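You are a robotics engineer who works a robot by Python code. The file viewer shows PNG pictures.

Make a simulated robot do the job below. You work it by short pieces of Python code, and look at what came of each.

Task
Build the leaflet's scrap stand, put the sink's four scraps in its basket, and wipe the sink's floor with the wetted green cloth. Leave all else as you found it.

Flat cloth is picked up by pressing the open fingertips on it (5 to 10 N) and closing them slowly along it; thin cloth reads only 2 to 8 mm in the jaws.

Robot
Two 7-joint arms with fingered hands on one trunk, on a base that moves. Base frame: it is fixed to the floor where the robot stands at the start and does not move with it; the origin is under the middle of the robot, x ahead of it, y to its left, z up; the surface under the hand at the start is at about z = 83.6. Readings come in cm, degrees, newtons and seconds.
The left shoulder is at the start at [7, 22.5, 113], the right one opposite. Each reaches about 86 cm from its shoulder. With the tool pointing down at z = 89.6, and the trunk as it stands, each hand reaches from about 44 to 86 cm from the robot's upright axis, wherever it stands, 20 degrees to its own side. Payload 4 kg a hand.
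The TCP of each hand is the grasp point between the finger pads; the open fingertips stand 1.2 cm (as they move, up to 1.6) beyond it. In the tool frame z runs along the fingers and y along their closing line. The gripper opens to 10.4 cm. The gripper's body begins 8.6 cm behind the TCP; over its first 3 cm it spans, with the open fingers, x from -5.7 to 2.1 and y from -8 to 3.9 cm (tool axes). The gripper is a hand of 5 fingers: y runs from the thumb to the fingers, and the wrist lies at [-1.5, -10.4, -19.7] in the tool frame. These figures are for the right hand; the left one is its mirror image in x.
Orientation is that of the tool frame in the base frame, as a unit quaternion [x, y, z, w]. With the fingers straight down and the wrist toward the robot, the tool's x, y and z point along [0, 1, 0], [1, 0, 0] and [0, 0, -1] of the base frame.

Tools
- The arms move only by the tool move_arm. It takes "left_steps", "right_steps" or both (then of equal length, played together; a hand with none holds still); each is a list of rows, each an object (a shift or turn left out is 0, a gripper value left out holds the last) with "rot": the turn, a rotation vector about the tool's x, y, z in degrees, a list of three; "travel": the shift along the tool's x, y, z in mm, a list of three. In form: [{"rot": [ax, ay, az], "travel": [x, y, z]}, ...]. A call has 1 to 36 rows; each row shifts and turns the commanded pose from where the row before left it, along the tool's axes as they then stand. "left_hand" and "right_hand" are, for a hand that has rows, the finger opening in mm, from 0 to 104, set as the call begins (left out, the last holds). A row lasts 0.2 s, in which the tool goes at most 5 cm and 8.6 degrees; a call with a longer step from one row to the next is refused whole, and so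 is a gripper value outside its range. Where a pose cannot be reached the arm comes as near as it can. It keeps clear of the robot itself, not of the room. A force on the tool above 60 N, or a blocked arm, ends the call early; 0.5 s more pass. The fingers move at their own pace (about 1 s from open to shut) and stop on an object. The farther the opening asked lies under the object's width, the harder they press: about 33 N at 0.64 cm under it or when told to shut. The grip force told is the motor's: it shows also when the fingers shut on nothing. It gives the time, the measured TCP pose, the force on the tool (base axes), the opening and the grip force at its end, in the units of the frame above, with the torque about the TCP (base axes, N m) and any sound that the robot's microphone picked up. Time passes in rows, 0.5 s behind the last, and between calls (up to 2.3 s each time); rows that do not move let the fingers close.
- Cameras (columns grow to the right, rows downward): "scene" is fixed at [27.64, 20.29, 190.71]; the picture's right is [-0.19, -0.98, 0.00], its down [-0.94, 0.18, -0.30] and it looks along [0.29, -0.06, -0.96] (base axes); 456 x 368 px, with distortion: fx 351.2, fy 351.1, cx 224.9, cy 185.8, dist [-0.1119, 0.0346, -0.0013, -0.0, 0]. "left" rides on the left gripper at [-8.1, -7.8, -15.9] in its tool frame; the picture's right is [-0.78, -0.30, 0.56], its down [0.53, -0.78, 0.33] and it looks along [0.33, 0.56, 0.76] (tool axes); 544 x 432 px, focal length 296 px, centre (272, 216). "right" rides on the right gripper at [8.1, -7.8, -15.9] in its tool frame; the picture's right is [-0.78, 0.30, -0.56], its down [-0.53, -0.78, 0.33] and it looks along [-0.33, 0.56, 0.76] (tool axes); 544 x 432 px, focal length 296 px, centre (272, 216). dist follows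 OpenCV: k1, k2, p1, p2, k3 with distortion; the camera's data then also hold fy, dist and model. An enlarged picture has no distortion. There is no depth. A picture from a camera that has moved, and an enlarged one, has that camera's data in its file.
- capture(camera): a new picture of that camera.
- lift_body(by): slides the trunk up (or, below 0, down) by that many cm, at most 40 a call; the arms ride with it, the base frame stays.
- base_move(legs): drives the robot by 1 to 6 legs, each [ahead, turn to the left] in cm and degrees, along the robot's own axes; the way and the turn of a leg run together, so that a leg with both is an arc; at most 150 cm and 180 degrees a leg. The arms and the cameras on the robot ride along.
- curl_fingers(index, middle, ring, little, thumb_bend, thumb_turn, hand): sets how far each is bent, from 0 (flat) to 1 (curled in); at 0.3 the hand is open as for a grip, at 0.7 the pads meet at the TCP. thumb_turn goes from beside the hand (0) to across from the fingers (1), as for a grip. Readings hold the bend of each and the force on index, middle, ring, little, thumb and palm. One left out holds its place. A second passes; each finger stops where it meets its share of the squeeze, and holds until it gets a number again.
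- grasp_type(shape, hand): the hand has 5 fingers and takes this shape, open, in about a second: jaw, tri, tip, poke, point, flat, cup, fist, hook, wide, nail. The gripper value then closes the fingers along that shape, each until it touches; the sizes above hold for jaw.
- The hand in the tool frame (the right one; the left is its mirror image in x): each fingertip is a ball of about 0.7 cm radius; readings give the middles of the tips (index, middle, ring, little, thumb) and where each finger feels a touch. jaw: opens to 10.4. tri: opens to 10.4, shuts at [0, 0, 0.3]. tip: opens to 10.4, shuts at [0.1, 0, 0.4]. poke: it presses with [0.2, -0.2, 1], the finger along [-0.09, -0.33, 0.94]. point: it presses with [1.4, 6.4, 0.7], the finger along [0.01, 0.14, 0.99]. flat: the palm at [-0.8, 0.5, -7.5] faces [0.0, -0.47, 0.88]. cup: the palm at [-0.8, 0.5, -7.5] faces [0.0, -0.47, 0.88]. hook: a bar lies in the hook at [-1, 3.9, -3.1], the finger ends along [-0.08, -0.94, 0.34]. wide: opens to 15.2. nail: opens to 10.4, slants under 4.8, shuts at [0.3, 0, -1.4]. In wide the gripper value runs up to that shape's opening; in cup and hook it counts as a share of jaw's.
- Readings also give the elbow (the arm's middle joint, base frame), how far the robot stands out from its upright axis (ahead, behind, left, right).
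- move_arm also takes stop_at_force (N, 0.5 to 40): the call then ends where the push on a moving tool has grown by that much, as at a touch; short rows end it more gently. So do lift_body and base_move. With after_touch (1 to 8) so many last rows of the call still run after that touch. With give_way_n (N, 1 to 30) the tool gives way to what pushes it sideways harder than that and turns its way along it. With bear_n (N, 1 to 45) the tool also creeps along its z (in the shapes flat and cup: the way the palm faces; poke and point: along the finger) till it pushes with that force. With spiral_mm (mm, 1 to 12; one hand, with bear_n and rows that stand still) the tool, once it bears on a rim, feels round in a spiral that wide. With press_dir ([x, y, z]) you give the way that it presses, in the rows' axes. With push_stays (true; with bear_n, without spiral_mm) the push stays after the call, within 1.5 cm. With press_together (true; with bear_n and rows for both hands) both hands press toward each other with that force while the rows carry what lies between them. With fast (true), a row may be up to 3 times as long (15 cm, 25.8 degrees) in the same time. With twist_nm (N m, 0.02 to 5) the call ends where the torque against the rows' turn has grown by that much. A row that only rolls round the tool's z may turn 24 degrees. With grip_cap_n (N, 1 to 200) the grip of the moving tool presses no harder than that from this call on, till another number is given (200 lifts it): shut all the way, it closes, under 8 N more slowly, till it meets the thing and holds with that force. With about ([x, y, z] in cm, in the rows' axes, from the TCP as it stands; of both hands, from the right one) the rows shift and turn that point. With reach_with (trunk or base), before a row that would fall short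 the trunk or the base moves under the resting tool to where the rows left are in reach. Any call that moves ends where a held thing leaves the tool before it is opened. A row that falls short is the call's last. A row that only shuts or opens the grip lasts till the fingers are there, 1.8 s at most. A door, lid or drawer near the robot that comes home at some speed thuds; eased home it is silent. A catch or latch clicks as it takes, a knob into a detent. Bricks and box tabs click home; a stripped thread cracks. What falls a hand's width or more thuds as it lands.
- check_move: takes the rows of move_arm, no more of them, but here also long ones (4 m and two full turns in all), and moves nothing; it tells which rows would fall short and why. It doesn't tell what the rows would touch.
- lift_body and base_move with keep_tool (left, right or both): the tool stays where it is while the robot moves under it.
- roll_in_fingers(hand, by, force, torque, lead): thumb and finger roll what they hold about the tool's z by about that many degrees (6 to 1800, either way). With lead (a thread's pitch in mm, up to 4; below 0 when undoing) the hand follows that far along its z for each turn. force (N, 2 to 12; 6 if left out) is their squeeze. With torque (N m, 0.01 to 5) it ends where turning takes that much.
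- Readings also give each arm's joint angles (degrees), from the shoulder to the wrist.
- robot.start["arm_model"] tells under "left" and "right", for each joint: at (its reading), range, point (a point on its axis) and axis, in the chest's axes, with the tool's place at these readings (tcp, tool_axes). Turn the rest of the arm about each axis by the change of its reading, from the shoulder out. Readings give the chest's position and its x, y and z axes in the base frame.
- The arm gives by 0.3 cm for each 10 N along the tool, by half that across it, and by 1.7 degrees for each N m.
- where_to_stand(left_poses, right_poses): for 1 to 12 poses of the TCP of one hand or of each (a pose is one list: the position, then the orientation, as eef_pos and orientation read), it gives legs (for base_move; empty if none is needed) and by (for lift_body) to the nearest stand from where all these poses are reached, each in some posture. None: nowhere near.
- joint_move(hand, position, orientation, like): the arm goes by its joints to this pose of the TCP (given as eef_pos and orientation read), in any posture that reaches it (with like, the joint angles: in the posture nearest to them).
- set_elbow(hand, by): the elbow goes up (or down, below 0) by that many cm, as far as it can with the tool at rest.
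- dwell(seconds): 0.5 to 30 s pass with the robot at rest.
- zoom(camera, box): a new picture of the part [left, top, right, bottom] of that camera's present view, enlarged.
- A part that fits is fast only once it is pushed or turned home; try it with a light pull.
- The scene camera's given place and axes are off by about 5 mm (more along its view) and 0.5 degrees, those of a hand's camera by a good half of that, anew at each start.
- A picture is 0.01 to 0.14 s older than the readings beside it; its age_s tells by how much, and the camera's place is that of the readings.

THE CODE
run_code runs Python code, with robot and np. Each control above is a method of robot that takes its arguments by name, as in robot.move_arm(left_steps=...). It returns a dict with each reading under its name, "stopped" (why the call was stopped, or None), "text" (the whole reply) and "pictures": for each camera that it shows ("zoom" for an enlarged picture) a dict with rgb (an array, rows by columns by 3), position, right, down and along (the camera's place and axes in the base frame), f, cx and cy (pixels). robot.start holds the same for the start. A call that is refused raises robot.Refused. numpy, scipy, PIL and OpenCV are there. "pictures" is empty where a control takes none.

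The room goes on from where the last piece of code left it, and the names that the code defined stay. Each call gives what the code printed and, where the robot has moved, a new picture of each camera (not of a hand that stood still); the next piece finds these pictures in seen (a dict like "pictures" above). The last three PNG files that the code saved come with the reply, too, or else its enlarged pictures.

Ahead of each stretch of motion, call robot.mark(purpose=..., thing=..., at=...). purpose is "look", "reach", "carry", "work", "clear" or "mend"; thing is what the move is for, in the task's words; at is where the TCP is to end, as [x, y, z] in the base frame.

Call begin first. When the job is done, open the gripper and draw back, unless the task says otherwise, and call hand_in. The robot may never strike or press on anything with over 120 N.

Request:
begin()

```text
The code runs in /workdir/runs/start0.
time_s: 0.0
left_eef_pos: [49.98, 20.94, 104.21]
left_orientation: [0.707, 0.707, 0.0, -0.001]
left_ft_force: [0.5, -0.8, 0.4]
left_ft_torque: [-0.02, 0.02, -0.01]
left_width: 10.35
left_gripper_force: 0.1
left_shape: jaw
left_bend: [0.3, 0.3, 0.3, 0.3, 0.3, 0.97]
left_finger forces: [0.1, 0.0, 0.1, 0.0, 0.1, 0.0]
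left_fingertips: [[-0.6, 5.81, 0.31], [1.09, 5.84, 0.45], [2.75, 5.92, 0.02], [4.29, 5.65, -1.89], [0.0, -5.96, 0.16]]
left_joint angles: [61.8, 39.8, -31.1, 122.5, 52.1, -115.2, 48.5]
left_elbow: [30.7, 42.94, 102.12]
right_eef_pos: [42.85, -24.31, 103.02]
right_orientation: [0.706, 0.708, -0.001, 0.0]
right_ft_force: [-0.1, -0.3, -0.3]
right_ft_torque: [-0.01, -0.02, 0.0]
right_width: 10.36
right_gripper_force: 0.1
right_shape: jaw
right_bend: [0.3, 0.3, 0.3, 0.3, 0.3, 0.97]
right_finger forces: [0.0, 0.0, 0.0, 0.1, 0.0, 0.0]
right_fingertips: [[0.6, 5.83, 0.28], [-1.12, 5.93, 0.44], [-2.78, 5.9, -0.03], [-4.37, 5.67, -1.9], [-0.06, -5.91, 0.14]]
right_joint angles: [54.0, 51.4, -22.5, 136.6, 62.3, -115.0, 53.8]
right_elbow: [25.21, -47.97, 102.04]
trunk travel left (down, up): [-62.5, 31.5]
robot x, y, heading: [-0.08, -0.01, 0.3]
stands out: [57.6, 27.0, 50.6, 55.7]
chest position: [-0.05, -0.06, 112.94]
chest axes: [[1.0, 0.0, -0.0002], [0.0, 1.0, 0.0], [0.0002, 0.0, 1.0]]
at 0 s; pictures: scene, right, left
```

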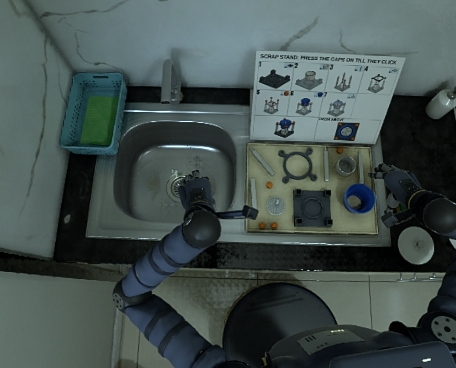

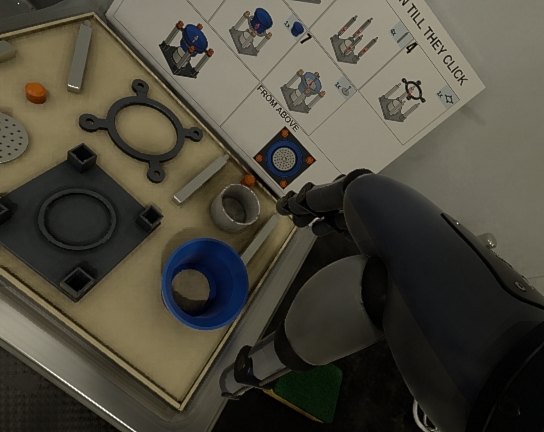

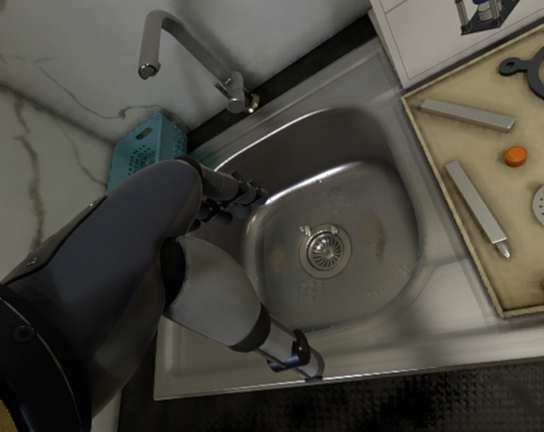

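```python
from PIL import Image
import cv2
print(robot.start.keys())
print({k:(v if k!='rgb' else v.shape) for k,v in robot.start['pictures']['scene'].items()})
def sv(p,name):
    Image.fromarray(p['rgb'] if isinstance(p,dict) else p).save(name)
z=robot.zoom(camera='scene',box=[245,45,410,150]); print(z['text']); zl=z['pictures']['zoom']; print({k:(v if k!='rgb' else v.shape) for k,v in zl.items()})
z2=robot.zoom(camera='scene',box=[240,135,390,245]); zt=z2['pictures']['zoom']
z3=robot.zoom(camera='scene',box=[100,100,250,240]); zs=z3['pictures']['zoom']
sv(zl,'a.png');sv(zt,'b.png');sv(zs,'c.png')
```

```text
dict_keys(['stopped', 'text', 'time_s', 'left_eef_pos', 'left_orientation', 'left_ft_force', 'left_ft_torque', 'left_width', 'left_gripper_force', 'left_shape', 'left_bend', 'left_finger forces', 'left_fingertips', 'left_joint angles', 'left_elbow', 'right_eef_pos', 'right_orientation', 'right_ft_force', 'right_ft_torque', 'right_width', 'right_gripper_force', 'right_shape', 'right_bend', 'right_finger forces', 'right_fingertips', 'right_joint angles', 'right_elbow', 'trunk travel left (down, up)', 'robot x, y, heading', 'stands out', 'chest position', 'chest axes', 'pictures', 'arm_model'])
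{'position': array([ 27.64,  20.29, 190.71]), 'right': array([-0.1917, -0.9815,  0.    ]), 'down': array([-0.9377,  0.1831, -0.2952]), 'along': array([ 0.2898, -0.0566, -0.9554]), 'f': 351.2, 'cx': 224.9, 'cy': 185.8, 'fy': 351.1, 'dist': array([-0.1119,  0.0346, -0.0013, -0.    ,  0.    ]), 'model': 'radial', 'age_s': 0.128, 'rgb': (368, 456, 3)}
2.63 times; it has an f, cx and cy of its own
{'position': array([ 27.64,  20.29, 190.71]), 'right': array([-0.1917, -0.9815,  0.    ]), 'down': array([-0.9377,  0.1831, -0.2952]), 'along': array([ 0.2898, -0.0566, -0.9554]), 'f': 922.8, 'cx': -53.0, 'cy': 426.6, 'age_s': 0.128, 'rgb': (373, 456, 3)}
at 0 s; pictures: a.png, b.png, c.png
```

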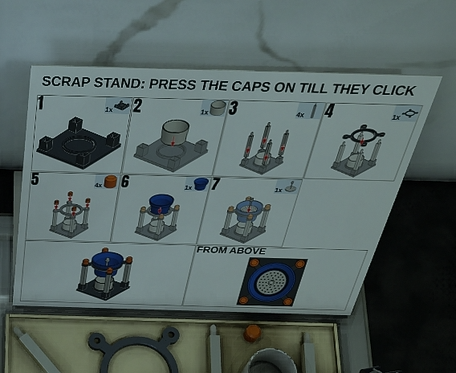

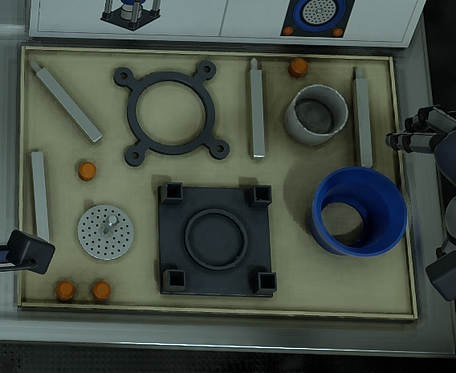

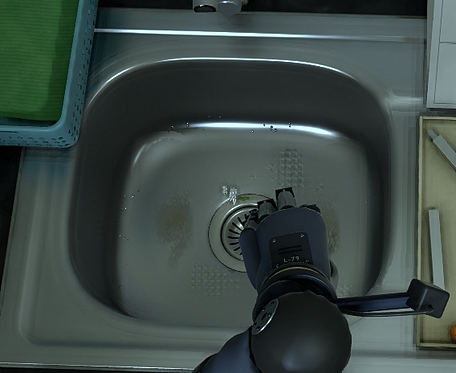

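```python
def Z(cam,box):
    return robot.zoom(camera=cam,box=box)['pictures']['zoom']
def up(p,k=2):
    a=p['rgb'] if isinstance(p,dict) else p
    return cv2.resize(a,None,fx=k,fy=k,interpolation=cv2.INTER_CUBIC)
sv(up(Z('scene',[253,55,333,120])),'a.png')
sv(up(Z('scene',[322,55,402,120])),'b.png')
sv(up(Z('scene',[262,95,372,145])),'c.png')
```

```text
at 0 s; pictures: a.png, b.png, c.png
```

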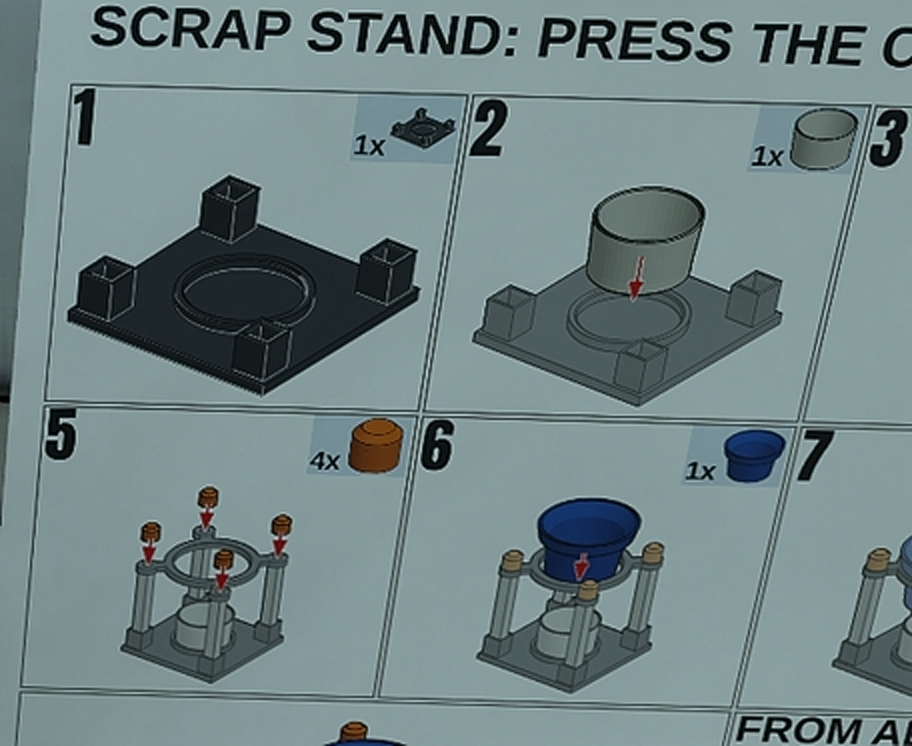

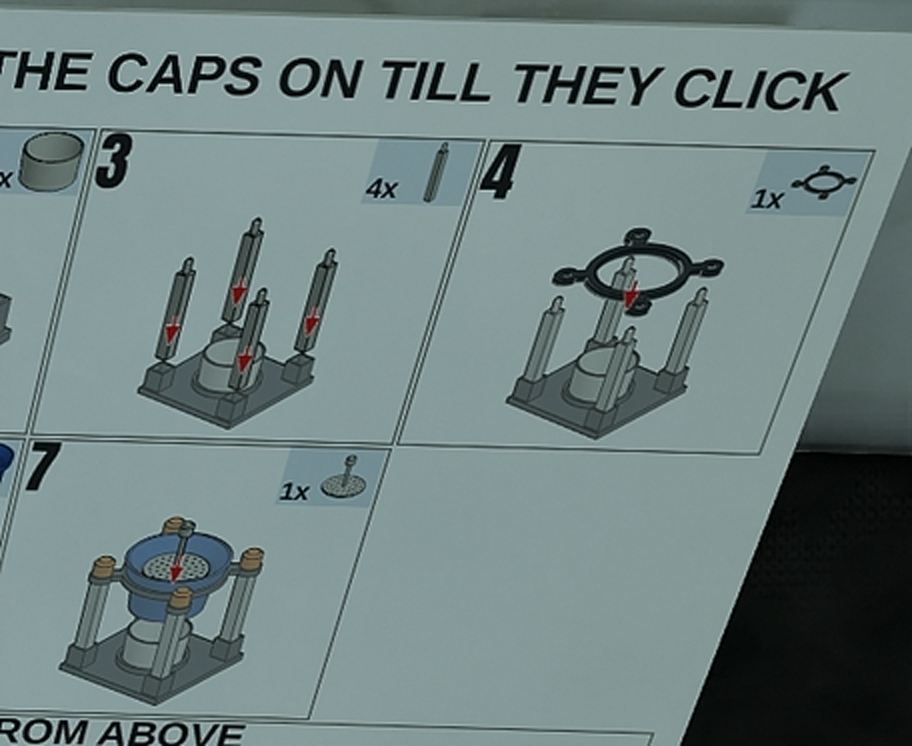

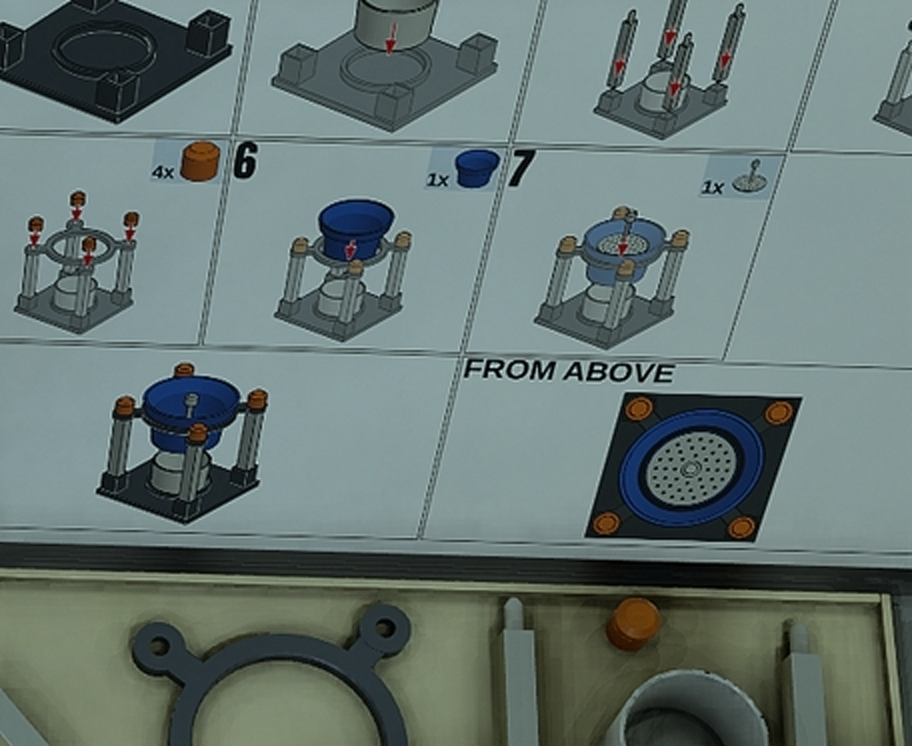

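```python
S0={}
S0['sA']=Z('scene',[243,138,323,203]); S0['sB']=Z('scene',[305,138,385,203]); S0['sC']=Z('scene',[243,175,343,240])
sv(up(S0['sA']),'a.png');sv(up(S0['sB']),'b.png');sv(up(S0['sC']),'c.png')
```

```text
at 0 s; pictures: a.png, b.png, c.png
```

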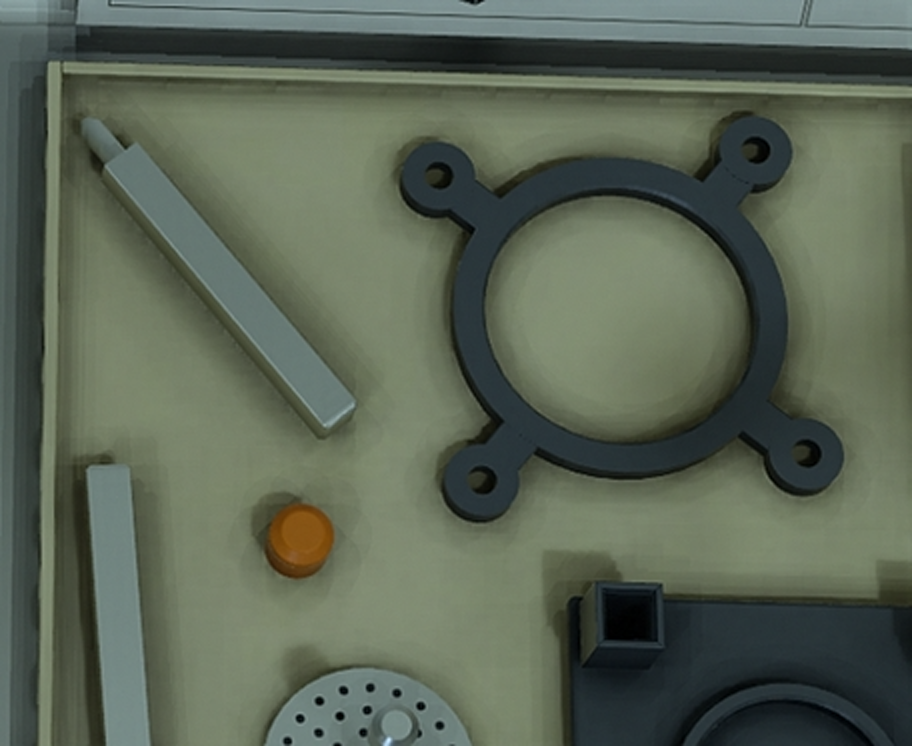

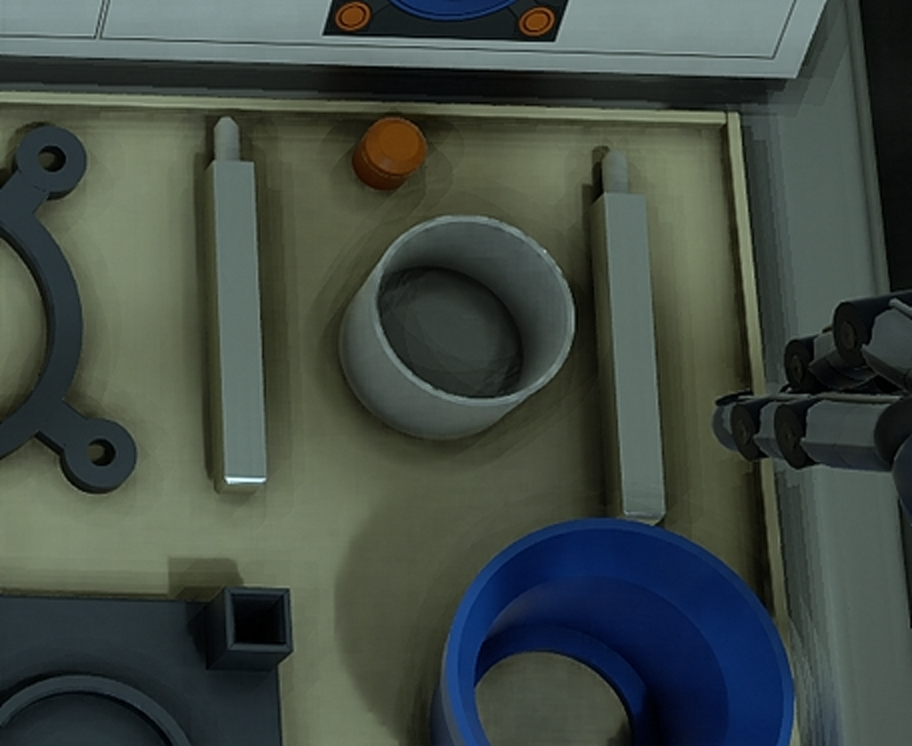

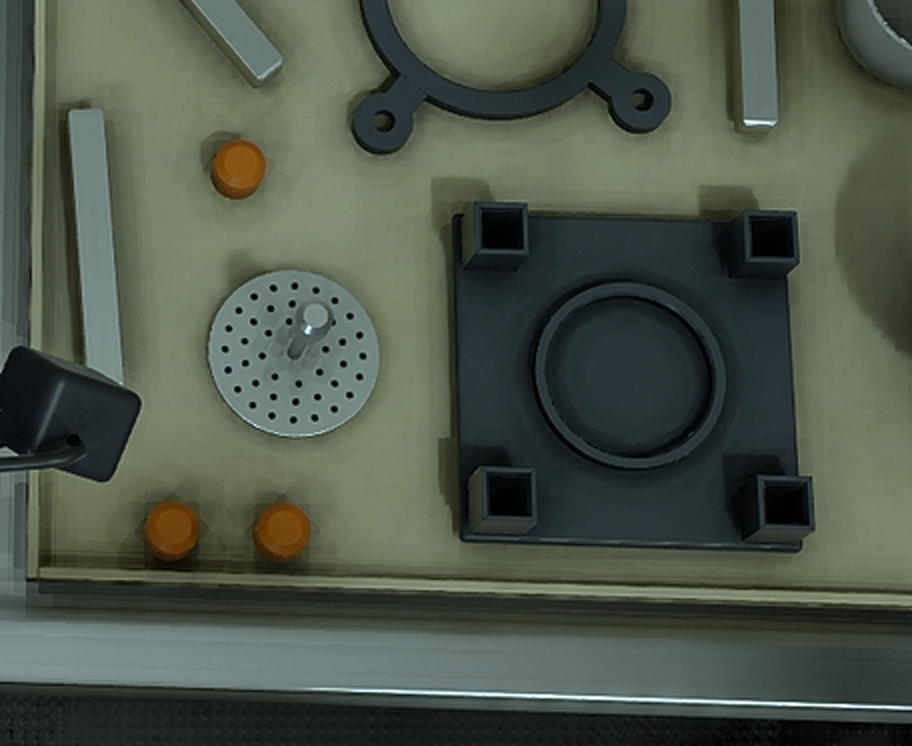

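```python
S0['rA']=Z('right',[0,110,200,310]); S0['rB']=Z('right',[130,130,320,340]); S0['lA']=Z('left',[230,150,430,340])
sv(up(S0['rA']),'a.png');sv(up(S0['rB']),'b.png');sv(up(S0['lA']),'c.png')
```

```text
at 0 s; pictures: a.png, b.png, c.png
```

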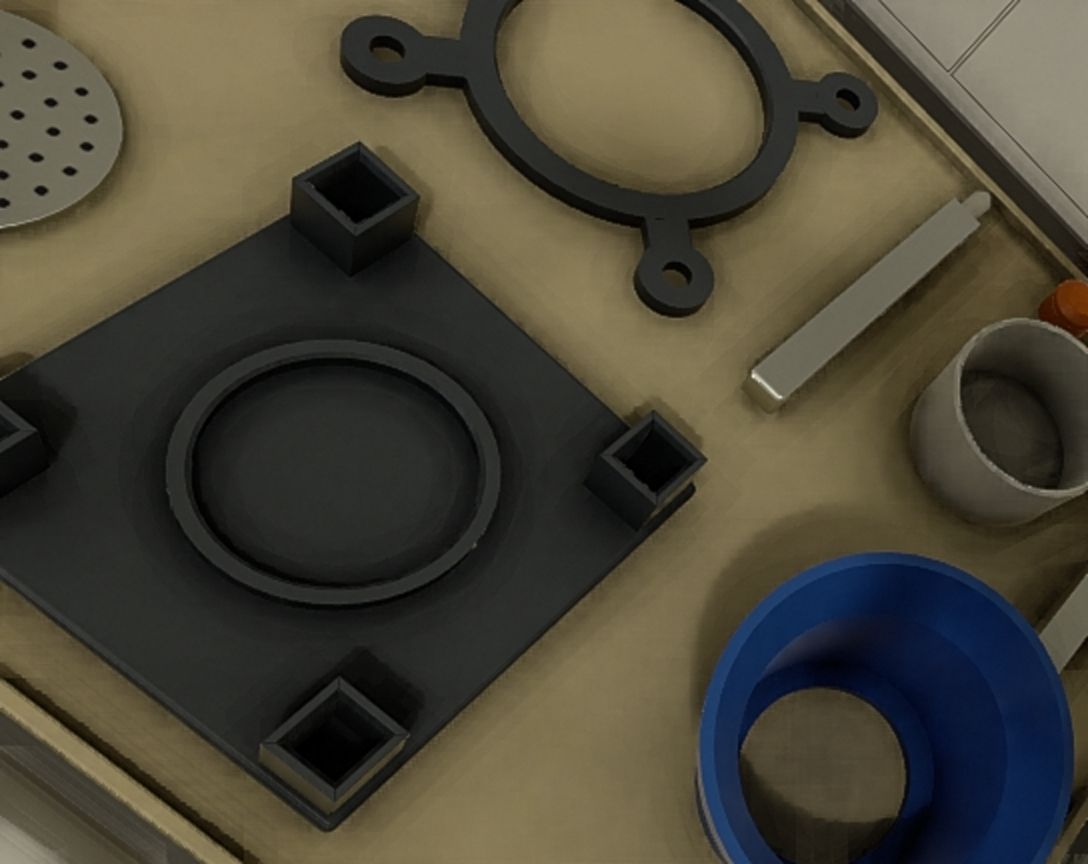

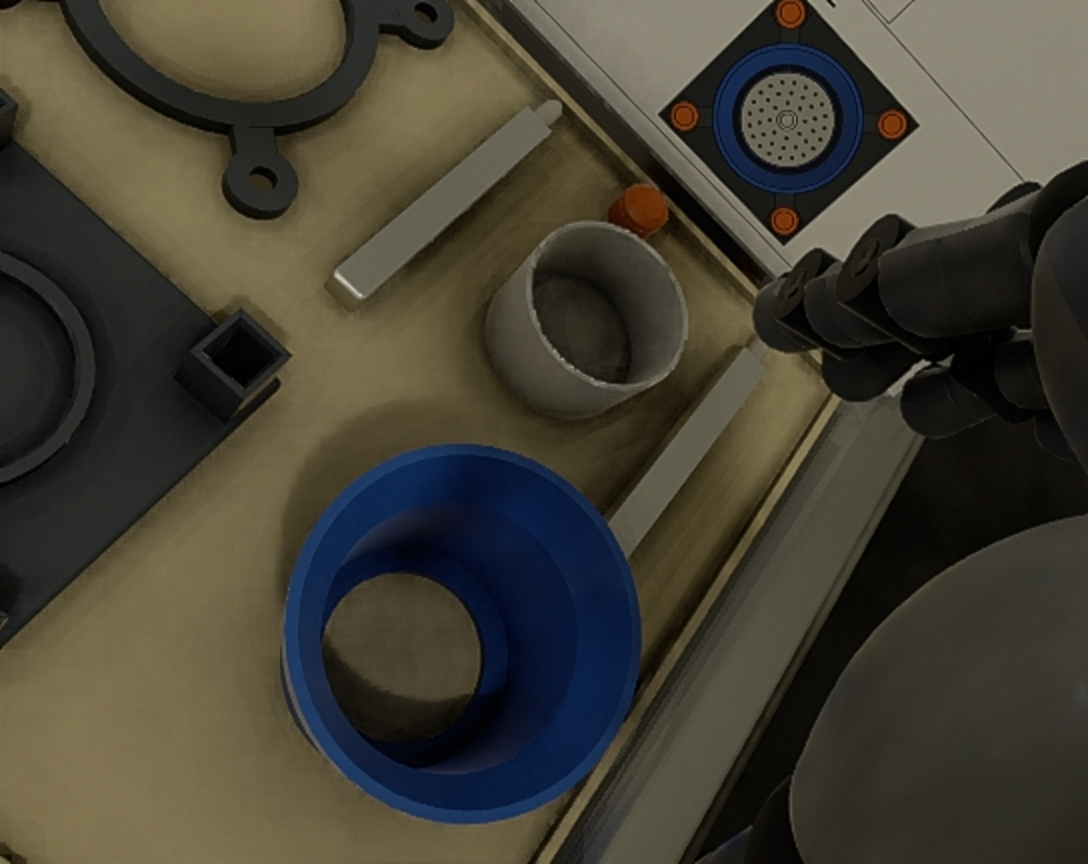

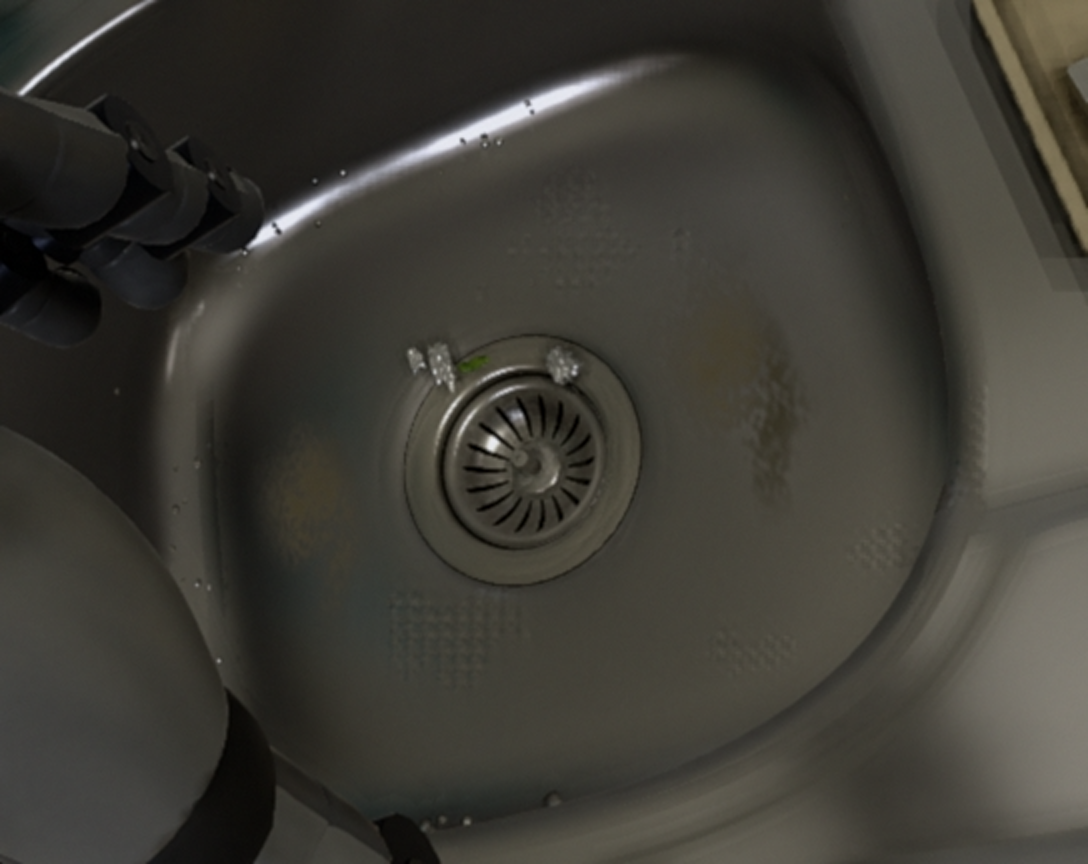

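```python
S0['lS']=Z('left',[285,200,375,272]); S0['lT']=Z('left',[100,0,290,160]); S0['sT']=Z('scene',[55,50,200,167])
sv(up(S0['lS']),'a.png');sv(up(S0['lT']),'b.png');sv(up(S0['sT']),'c.png')
import pprint; pprint.pprint(robot.start['arm_model'])
```

```text
{'left': {'at': [61.76, 39.78, -31.05, 122.53, 52.06, -115.16, 48.54],
          'axis': [[0.0, -1.0, 0.0],
                   [0.473, 0.0, 0.881],
                   [-0.6771, -0.6399, 0.3635],
                   [0.239, -0.6584, -0.7138],
                   [-0.2227, 0.6783, -0.7002],
                   [-0.5984, -0.6622, -0.4511],
                   [-0.6019, -0.0001, 0.7986]],
          'point': [[6.98, 15.5, 0.01],
                    [6.98, 22.5, 0.01],
                    [13.68, 28.84, -3.59],
                    [30.72, 42.83, -10.79],
                    [34.82, 36.75, -3.81],
                    [39.51, 22.45, 10.95],
                    [42.82, 22.45, 6.55]],
          'range': [[-66.0, 170.0],
                    [-23.0, 147.0],
                    [-147.0, 147.0],
                    [2.0, 144.0],
                    [-164.0, 164.0],
                    [-115.0, 115.0],
                    [-172.0, 172.0]],
          'slides': [False, False, False, False, False, False, False],
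          'tcp': [49.96, 20.95, -8.78],
          'tool_axes': [[-0.0001, 1.0, 0.0],
                        [1.0, 0.0001, 0.0001],
                        [0.0001, 0.0, -1.0]]},
 'right': {'at': [53.98, 51.37, -22.46, 136.57, 62.26, -115.02, 53.8],
           'axis': [[0.0, -1.0, 0.0],
                    [-0.588, 0.0, -0.8089],
                    [0.505, -0.7812, -0.3671],
                    [-0.3593, -0.577, 0.7335],
                    [0.1727, 0.7313, 0.6599],
                    [0.6445, -0.5905, 0.4857],
                    [0.6019, 0.0, -0.7986]],
           'point': [[6.98, -15.5, 0.01],
                     [6.98, -22.5, 0.01],
                     [11.98, -30.23, -3.63],
                     [25.22, -47.8, -10.96],
                     [28.76, -41.27, -4.09],
                     [32.41, -25.86, 9.82],
                     [35.72, -25.86, 5.43]],
           'range': [[-66.0, 170.0],
                     [-23.0, 147.0],
                     [-147.0, 147.0],
                     [2.0, 144.0],
                     [-164.0, 164.0],
                     [-115.0, 115.0],
                     [-172.0, 172.0]],
           'slides': [False, False, False, False, False, False, False],
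           'tcp': [42.85, -24.36, -9.9],
           'tool_axes': [[-0.0001, 1.0, 0.0],
                         [1.0, 0.0001, 0.0001],
                         [0.0001, 0.0, -1.0]]}}
at 0 s; pictures: a.png, b.png, c.png
```

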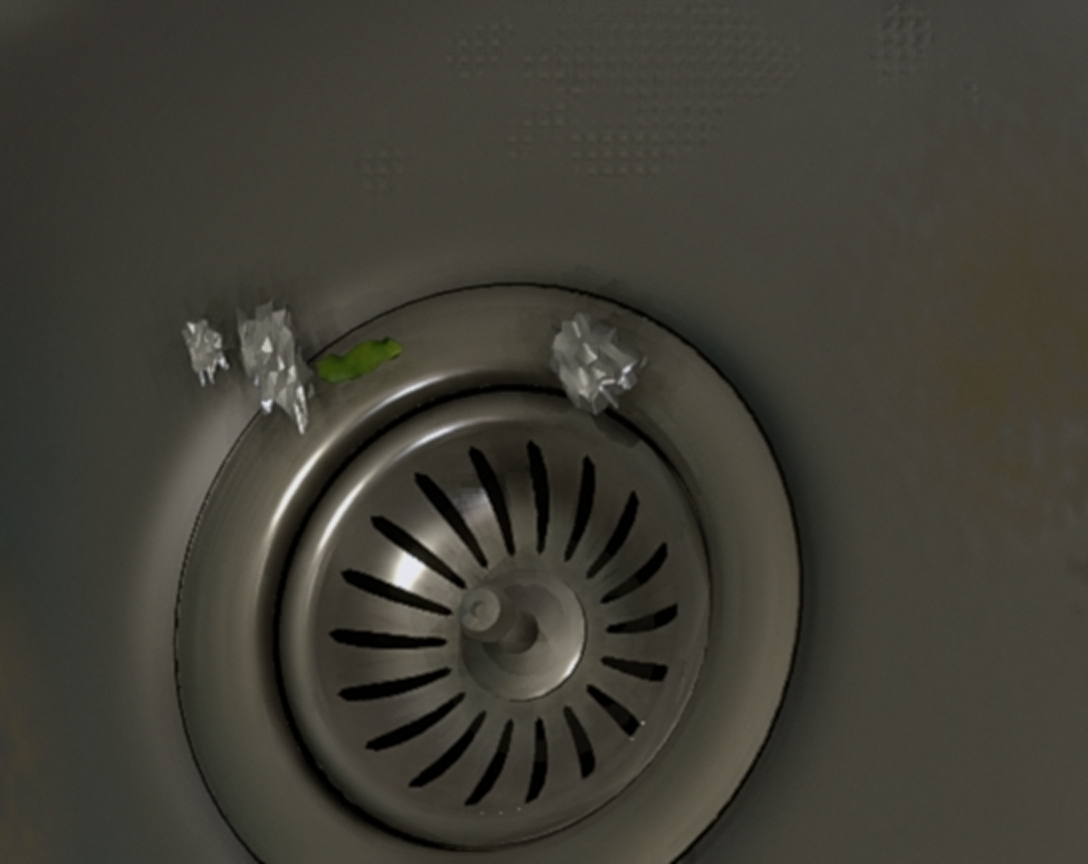

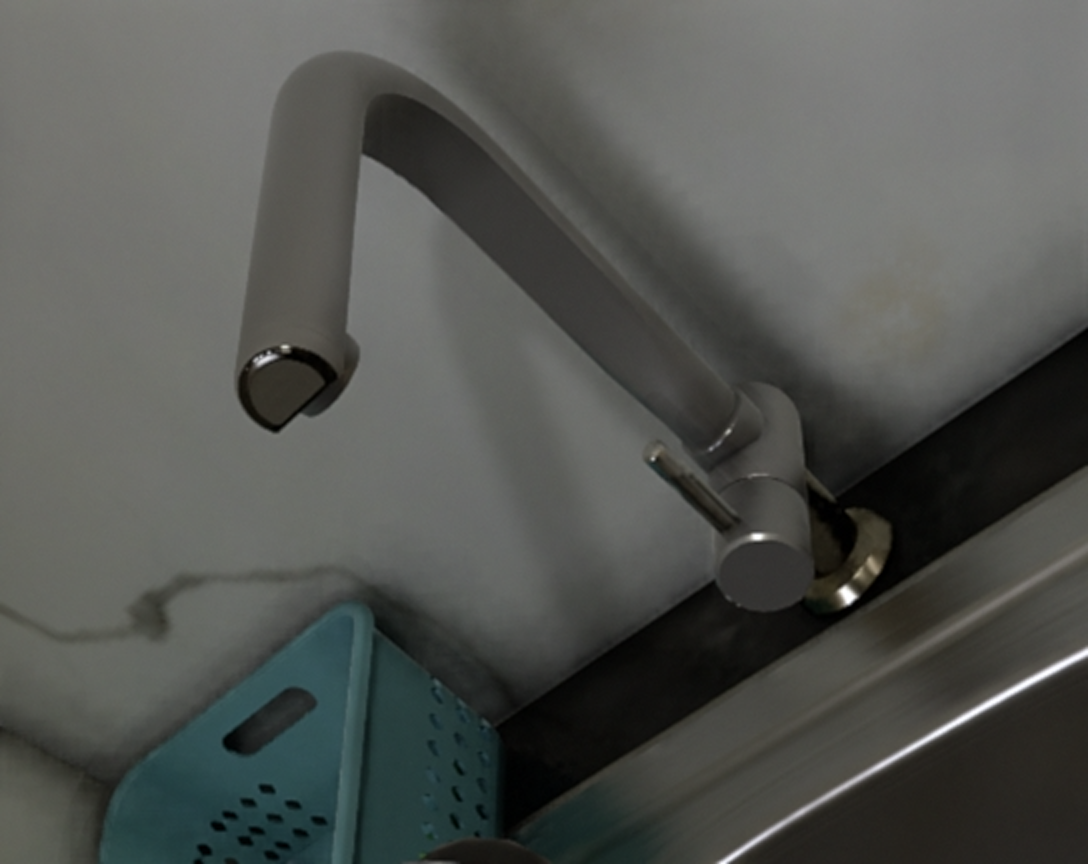

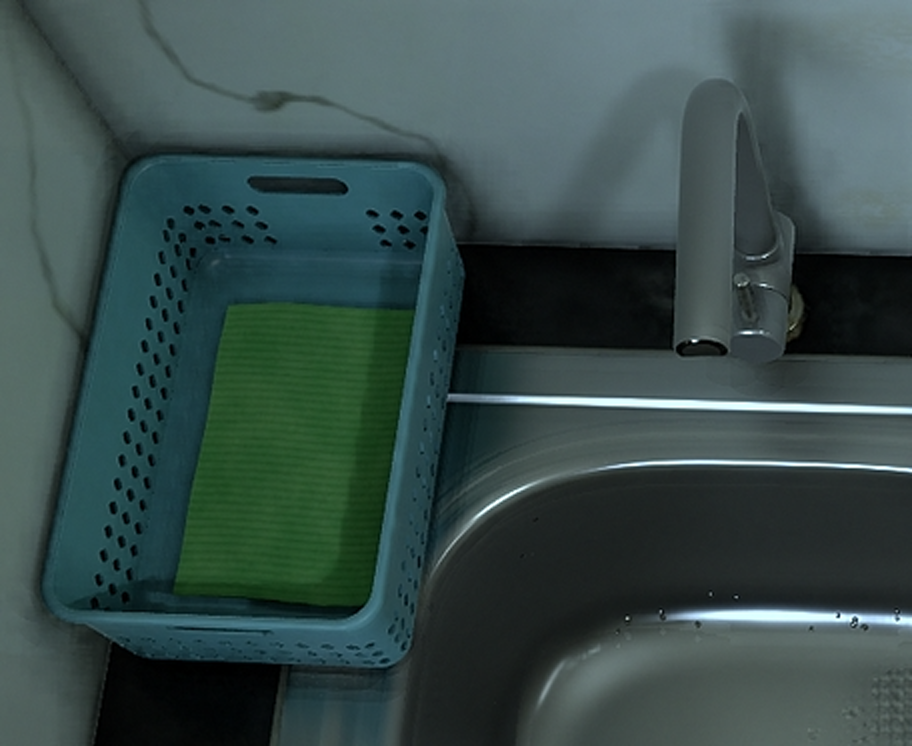

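```python
from scipy.spatial.transform import Rotation as Rot
from scipy.optimize import least_squares
np.set_printoptions(precision=2,suppress=True,linewidth=150)
def ray(p,u,v,k=1):
    # pixel in picture upsampled k times
    u=(u+0.5)/k-0.5; v=(v+0.5)/k-0.5
    x=(u-p['cx'])/p['f']; y=(v-p['cy'])/p.get('fy',p['f'])
    if 'dist' in p:
        K=np.array([[p['f'],0,p['cx']],[0,p.get('fy',p['f']),p['cy']],[0,0,1.]])
        x,y=cv2.undistortPoints(np.array([[[u,v]]],float),K,np.array(p['dist'],float))[0,0]
    d=np.array(p['right'])*x+np.array(p['down'])*y+np.array(p['along'])
    return np.array(p['position'],float),d/np.linalg.norm(d)
def onz(p,u,v,z,k=2):
    o,d=ray(p,u,v,k); return o+d*(z-o[2])/d[2]
def tri(*obs,k=2):
    A=np.zeros((3,3));b=np.zeros(3);R=[]
    for ob in obs:
        o,d=ray(ob[0],ob[1],ob[2],ob[3] if len(ob)>3 else k); M=np.eye(3)-np.outer(d,d);A+=M;b+=M@o;R.append((o,M))
    X=np.linalg.solve(A,b); return X,[round(float(np.linalg.norm(M@(X-o))),2) for o,M in R]
def proj(p,X,k=1):
    X=np.atleast_2d(np.array(X,float))-np.array(p['position'])
    x=X@np.array(p['right']);y=X@np.array(p['down']);z=X@np.array(p['along'])
    x=x/z;y=y/z
    if 'dist' in p:
        k1,k2,p1,p2,k3=p['dist'];r2=x*x+y*y;s=1+k1*r2+k2*r2*r2+k3*r2**3
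        x,y=x*s+2*p1*x*y+p2*(r2+2*x*x),y*s+p1*(r2+2*y*y)+2*p2*x*y
    u=x*p['f']+p['cx'];v=y*p.get('fy',p['f'])+p['cy']
    return np.stack([(u+0.5)*k-0.5,(v+0.5)*k-0.5],1)
print({k:(v if k!='rgb' else v.shape) for k,v in S0['rA'].items()})
print({k:(v if k!='rgb' else v.shape) for k,v in robot.start['pictures']['right'].items()})
print({k:(v if k!='rgb' else v.shape) for k,v in robot.start['pictures']['left'].items()})
# ring holes
print('hole near-left',tri((S0['sA'],481,479),(S0['rA'],387,47)))
print('hole near-right',tri((S0['sA'],806,453),(S0['rA'],676,273)))
print('hole far-right',tri((S0['sA'],756,150),(S0['rA'],848,98)))
# sockets' top corners
print('sock FL', tri((S0['sC'],477,203),(S0['rA'],359,143)))
print('sock FL', tri((S0['sC'],528,204),(S0['rA'],418,196)))
print('sock FR', tri((S0['sC'],797,212),(S0['rA'],706,460)))
print('sock FR', tri((S0['sC'],743,211),(S0['rA'],654,412)))
print('sock NR', tri((S0['sC'],757,476),(S0['rA'],339,678)))
print('sock NR', tri((S0['sC'],812,477),(S0['rA'],408,735)))
S0['lB']=Z('left',[395,60,544,280]); sv(up(S0['lB']),'a.png')
S0['rC']=Z('right',[0,10,170,180]); sv(up(S0['rC']),'b.png')
S0['sD']=Z('scene',[320,160,456,270]); sv(up(S0['sD']),'c.png')
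```

```text
{'position': array([ 35.03, -16.38, 118.97]), 'right': array([ 0.3 , -0.78,  0.56]), 'down': array([-0.78, -0.53, -0.33]), 'along': array([ 0.56, -0.33, -0.76]), 'f': 640.4, 'cx': 587.5, 'cy': 229.0, 'age_s': 0.127, 'rgb': (432, 544, 3)}
{'position': array([ 35.03, -16.38, 118.97]), 'right': array([ 0.3 , -0.78,  0.56]), 'down': array([-0.78, -0.53, -0.33]), 'along': array([ 0.56, -0.33, -0.76]), 'f': 296.5, 'cx': 272.0, 'cy': 216.0, 'age_s': 0.127, 'rgb': (432, 544, 3)}
{'position': array([ 42.1 ,  12.81, 120.1 ]), 'right': array([-0.3 , -0.78, -0.56]), 'down': array([-0.78,  0.53, -0.33]), 'along': array([ 0.55,  0.33, -0.76]), 'f': 296.5, 'cx': 272.0, 'cy': 216.0, 'age_s': 0.127, 'rgb': (432, 544, 3)}
hole near-left (array([57.91, -5.32, 83.3 ]), [0.59, 0.59])
hole near-right (array([ 57.23, -14.88,  82.43]), [0.54, 0.54])
hole far-right (array([ 66.82, -15.99,  82.48]), [0.37, 0.37])
sock FL (array([53.6 , -7.22, 85.78]), [0.65, 0.65])
sock FL (array([53.26, -8.98, 85.65]), [0.64, 0.64])
sock FR (array([ 51.57, -18.52,  84.34]), [0.6, 0.6])
sock FR (array([ 51.94, -16.64,  84.49]), [0.59, 0.59])
sock NR (array([ 42.17, -14.2 ,  86.16]), [0.77, 0.77])
sock NR (array([ 41.75, -16.01,  86.17]), [0.8, 0.8])
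at 0 s; pictures: a.png, b.png, c.png
```

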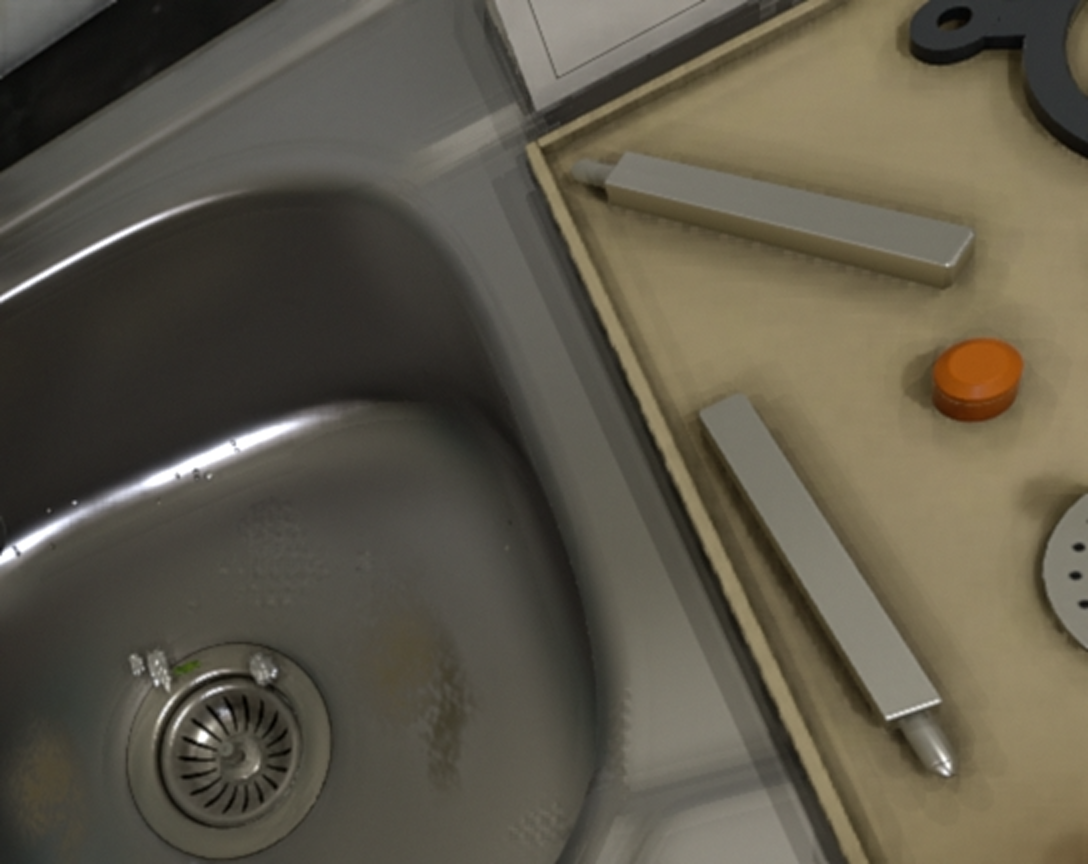

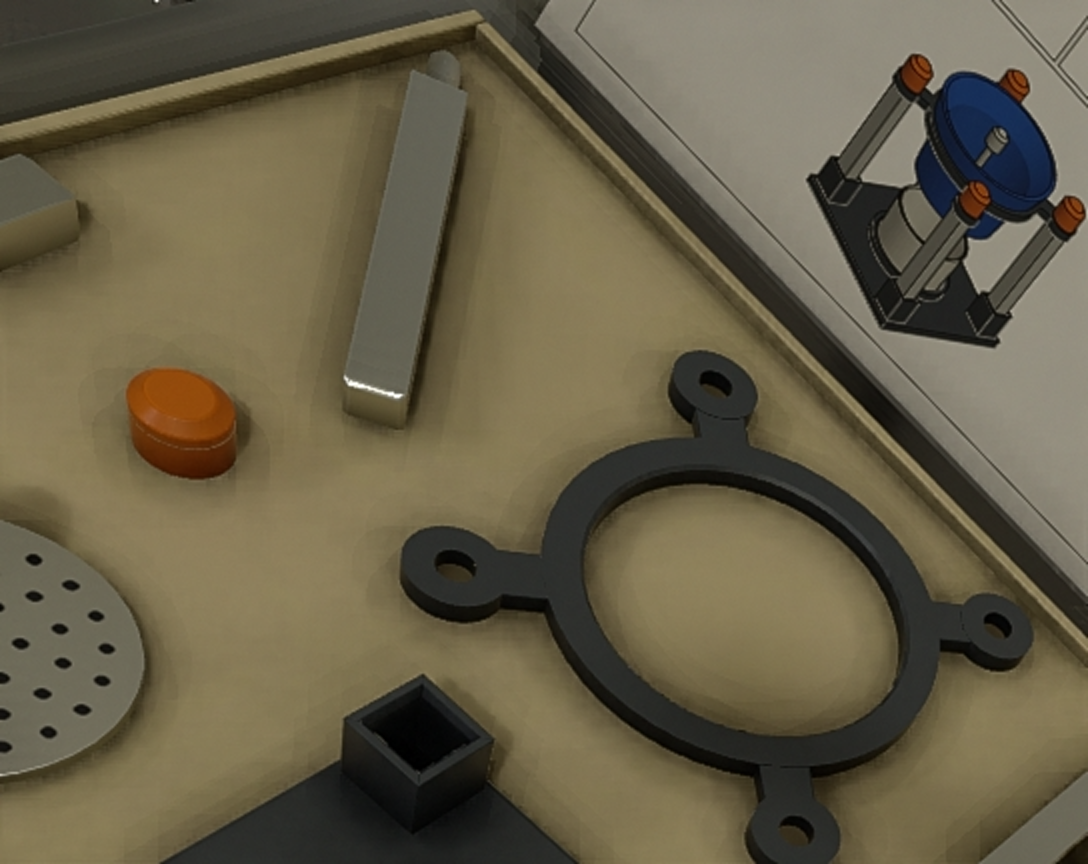

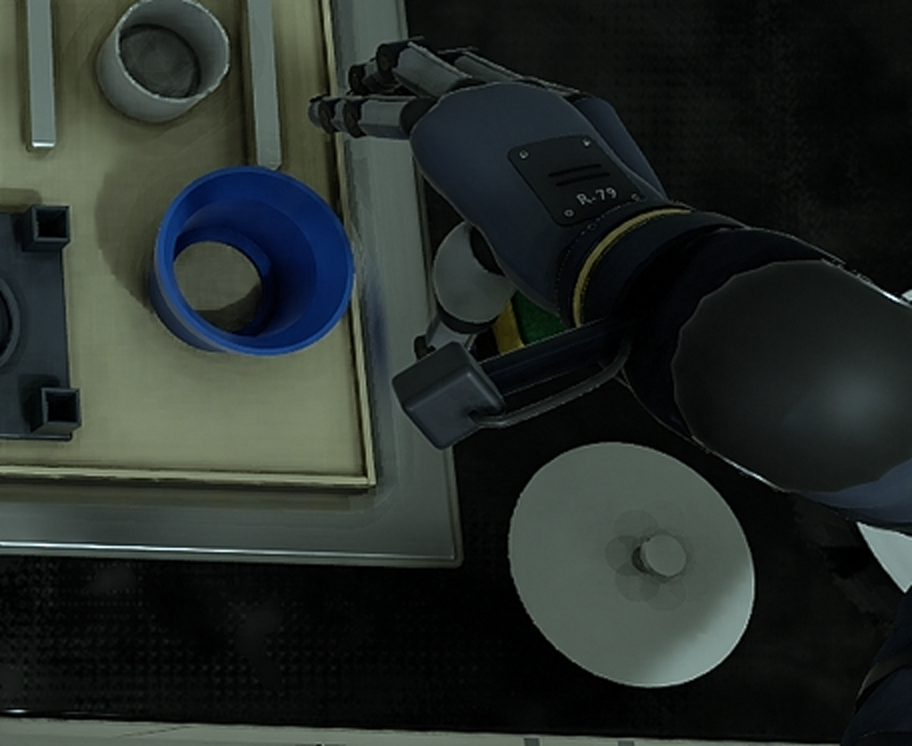

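```python
OBS=[]  # (cam, pic, name, u, v, k, sigma_px_in_pic)
def add(cam,p,k=2,s=1.5,**pts):
    for n,(u,v) in pts.items(): OBS.append((cam,p,n,u,v,k,s))
add('scene',S0['sA'],hFL=(437,175),hNL=(481,479),hNR=(806,453),hFR=(756,150),cap1=(301,528),A1=(135,143),A2=(104,166),A3=(355,402),A4=(324,427),B1=(87,465),B2=(130,465),trFL=(49,62))
add('scene',S0['sC'],FL1=(477,203),FL2=(528,204),FL3=(529,254),FL4=(477,253),FR1=(743,211),FR2=(797,212),FR3=(799,263),FR4=(745,262),NR1=(757,476),NR2=(812,477),NR3=(815,529),NR4=(759,528))
add('scene',S0['sB'],C1=(214,161),C2=(253,162),cap2=(394,143),D1=(604,193),D2=(645,195),trFR=(739,112))
add('right',S0['rA'],hNL=(387,47),hNR=(676,273),hFR=(848,98),FL1=(359,143),FL2=(418,196),FL3=(355,234),FL4=(293,180),FR1=(654,412),FR2=(706,460),FR3=(655,504),FR4=(600,455),NR1=(339,678),NR2=(408,735),NR3=(334,793),NR4=(262,742))
add('right',S0['rC'],hFL=(715,383),hNL=(455,563),hFR=(996,625),cap1=(179,396),A1=(467,93),A2=(413,70),A3=(406,396),A4=(345,377),B1=(20,155),B2=(77,201),trFL=(476,10))
add('right',S0['rB'],C1=(529,106),C2=(551,129),cap2=(646,205),D1=(745,346),D2=(767,367))
add('left',S0['lB'],hFL=(955,18),cap1=(980,365),A1=(627,152),A2=(605,183),A3=(974,232),A4=(950,266),B1=(699,411),B2=(742,393),trFL=(527,146))
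GROUPS=[['hFL','hNL','hNR','hFR'],['FL1','FL2','FL3','FL4','FR1','FR2','FR3','FR4','NR1','NR2','NR3','NR4','NL1','NL2','NL3','NL4'],['A1','A2','A3','A4','B1','B2','B3','B4','C1','C2','C3','C4','D1','D2','D3','D4'],['cap1','cap2','cap3','cap4'],['trFL','trFR']]
PRI={}
CORR={c:np.zeros(6) for c in ['scene','left','right']}
def corr(cam,p,c=None):
    c=CORR[cam] if c is None else c
    R=np.stack([p['right'],p['down'],p['along']],1).astype(float)
    U,_,Vt=np.linalg.svd(R);R=U@Vt
    q={k:v for k,v in p.items()}
    q['position']=np.array(p['position'])+R@c[:3]
    R2=R@Rot.from_rotvec(np.radians(c[3:6])).as_matrix()
    q['right'],q['down'],q['along']=R2.T
    return q
PTS={}
def BA(verbose=True,pn=(0.03,0.05)):
    names=sorted({o[2] for o in OBS}); cams=['scene','left','right']
    # one small pose noise per distinct hand pose
    keys=sorted({(o[0],)+tuple(np.round(o[1]['position'],2)) for o in OBS if o[0]!='scene'})
    x0=[CORR[c] for c in cams]+[np.zeros(6) for _ in keys]
    for n in names:
        if n in PTS: x0.append(PTS[n])
        else:
            ob=[(corr(o[0],o[1]),o[3],o[4],o[5]) for o in OBS if o[2]==n]
            if len({tuple(np.round(o[0]['position'])) for o in ob})>1: x0.append(tri(*ob)[0])
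            else: x0.append(onz(ob[0][0],ob[0][1],ob[0][2],85,ob[0][3]))
    x0=np.concatenate(x0); off=18+6*len(keys); ix={n:i for i,n in enumerate(names)}
    bypic={}
    for o in OBS: bypic.setdefault((id(o[1]),o[5]),[]).append(o)
    def f(x,det=False):
        P=x[off:].reshape(-1,3); r=[];D=[]
        for ob in bypic.values():
            cam,p=ob[0][0],ob[0][1]; c=x[6*cams.index(cam):][:6].copy()
            if cam!='scene':
                j=keys.index((cam,)+tuple(np.round(p['position'],2))); c=c+x[18+6*j:24+6*j]
            uv=proj(corr(cam,p,c),P[[ix[o[2]] for o in ob]],ob[0][5])
            e=(uv-np.array([[o[3],o[4]] for o in ob])); D+= [(cam,o[2],ee) for o,ee in zip(ob,e)]
            r.append((e/np.array([[o[6]] for o in ob])).ravel())
        if det: return D
        r.append(x[0:6]/np.array([.4,.4,.8,.4,.4,.4]));r.append(x[6:12]/np.array([.25]*3+[.25]*3));r.append(x[12:18]/np.array([.25]*3+[.25]*3))
        r.append((x[18:off].reshape(-1,6)/np.array([pn[0]]*3+[pn[1]]*3)).ravel())
        for g in GROUPS:
            zs=np.array([P[ix[n],2] for n in g if n in ix])
            if len(zs)>1: r.append((zs-zs.mean())/0.02)
        for n,(X,s) in PRI.items():
            if n in ix: r.append((P[ix[n]]-X)/s)
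        r.append((P.ravel()-x0[off:])/100)
        return np.concatenate(r)
    s=least_squares(f,x0,loss='soft_l1',f_scale=2)
    for i,c in enumerate(cams): CORR[c]=s.x[6*i:6*i+6]
    for n in names: PTS[n]=s.x[off:].reshape(-1,3)[ix[n]]
    cov=np.linalg.pinv(s.jac.T@s.jac); sd=np.sqrt(np.diag(cov))
    if verbose:
        for i,c in enumerate(cams): print(c,CORR[c],'sd',sd[6*i:6*i+6])
        D=f(s.x,True); print('rms',np.sqrt(np.mean([e@e for _,_,e in D])),'worst',[(c,n,np.round(e,1)) for c,n,e in sorted(D,key=lambda t:-t[2]@t[2])[:5]])
    return {n:sd[off:].reshape(-1,3)[ix[n]] for n in names}
sd=BA()
for n in PTS: print(n,PTS[n],sd[n])
```

```text
scene [ 0.07  0.5  -0.54 -0.22  0.04  0.34] sd [0.33 0.38 0.67 0.21 0.18 0.19]
left [ 0.12  0.11  0.02  0.01  0.09 -0.01] sd [0.21 0.21 0.2  0.2  0.22 0.2 ]
right [ 0.13 -0.32  0.06  0.17 -0.12  0.19] sd [0.21 0.25 0.2  0.18 0.16 0.17]
rms 1.1912615518061866 worst [('right', 'cap2', array([ 0.7, -3. ])), ('scene', 'cap1', array([0.7, 2.9])), ('scene', 'NR3', array([-2.7, -1.1])), ('right', 'B1', array([ 2.6, -0.7])), ('left', 'B1', array([0. , 2.3]))]
A1 [68.68  2.06 85.2 ] [0.35 0.22 0.4 ]
A2 [68.17  3.11 85.2 ] [0.35 0.22 0.4 ]
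A3 [59.74 -2.26 85.2 ] [0.29 0.22 0.4 ]
A4 [59.2  -1.24 85.21] [0.28 0.21 0.4 ]
B1 [59.35  5.62 85.21] [0.28 0.22 0.4 ]
B2 [59.17  4.41 85.2 ] [0.28 0.22 0.4 ]
C1 [ 63.9  -20.16  85.21] [0.32 0.3  0.4 ]
C2 [ 63.63 -21.26  85.21] [0.32 0.3  0.4 ]
D1 [ 60.61 -31.21  85.21] [0.31 0.37 0.4 ]
D2 [ 60.33 -32.36  85.21] [0.31 0.38 0.4 ]
FL1 [52.73 -7.14 87.12] [0.25 0.22 0.38]
FL2 [52.35 -8.86 87.12] [0.25 0.23 0.38]
FL3 [50.62 -8.43 87.12] [0.24 0.22 0.38]
FL4 [51.   -6.72 87.12] [0.24 0.22 0.38]
FR1 [ 50.64 -16.13  87.12] [0.24 0.26 0.38]
FR2 [ 50.22 -17.87  87.12] [0.24 0.27 0.38]
FR3 [ 48.48 -17.41  87.12] [0.23 0.26 0.38]
FR4 [ 48.88 -15.67  87.12] [0.23 0.25 0.38]
NR1 [ 41.63 -13.98  87.12] [0.22 0.24 0.38]
NR2 [ 41.2  -15.75  87.12] [0.22 0.25 0.38]
NR3 [ 39.57 -15.26  87.12] [0.22 0.25 0.38]
NR4 [ 39.91 -13.55  87.12] [0.22 0.24 0.38]
cap1 [56.21  0.18 85.57] [0.26 0.21 0.39]
cap2 [ 63.21 -25.43  85.56] [0.32 0.33 0.39]
hFL [66.14 -6.35 84.75] [0.33 0.23 0.4 ]
hFR [ 65.06 -15.57  84.75] [0.33 0.27 0.4 ]
hNL [56.95 -5.29 84.76] [0.27 0.22 0.4 ]
hNR [ 55.86 -14.49  84.75] [0.27 0.25 0.4 ]
trFL [71.93  3.85 84.57] [0.38 0.23 0.42]
trFR [ 62.51 -36.3   84.57] [0.33 0.42 0.42]
at 0 s; pictures: none, as the robot has not moved
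```

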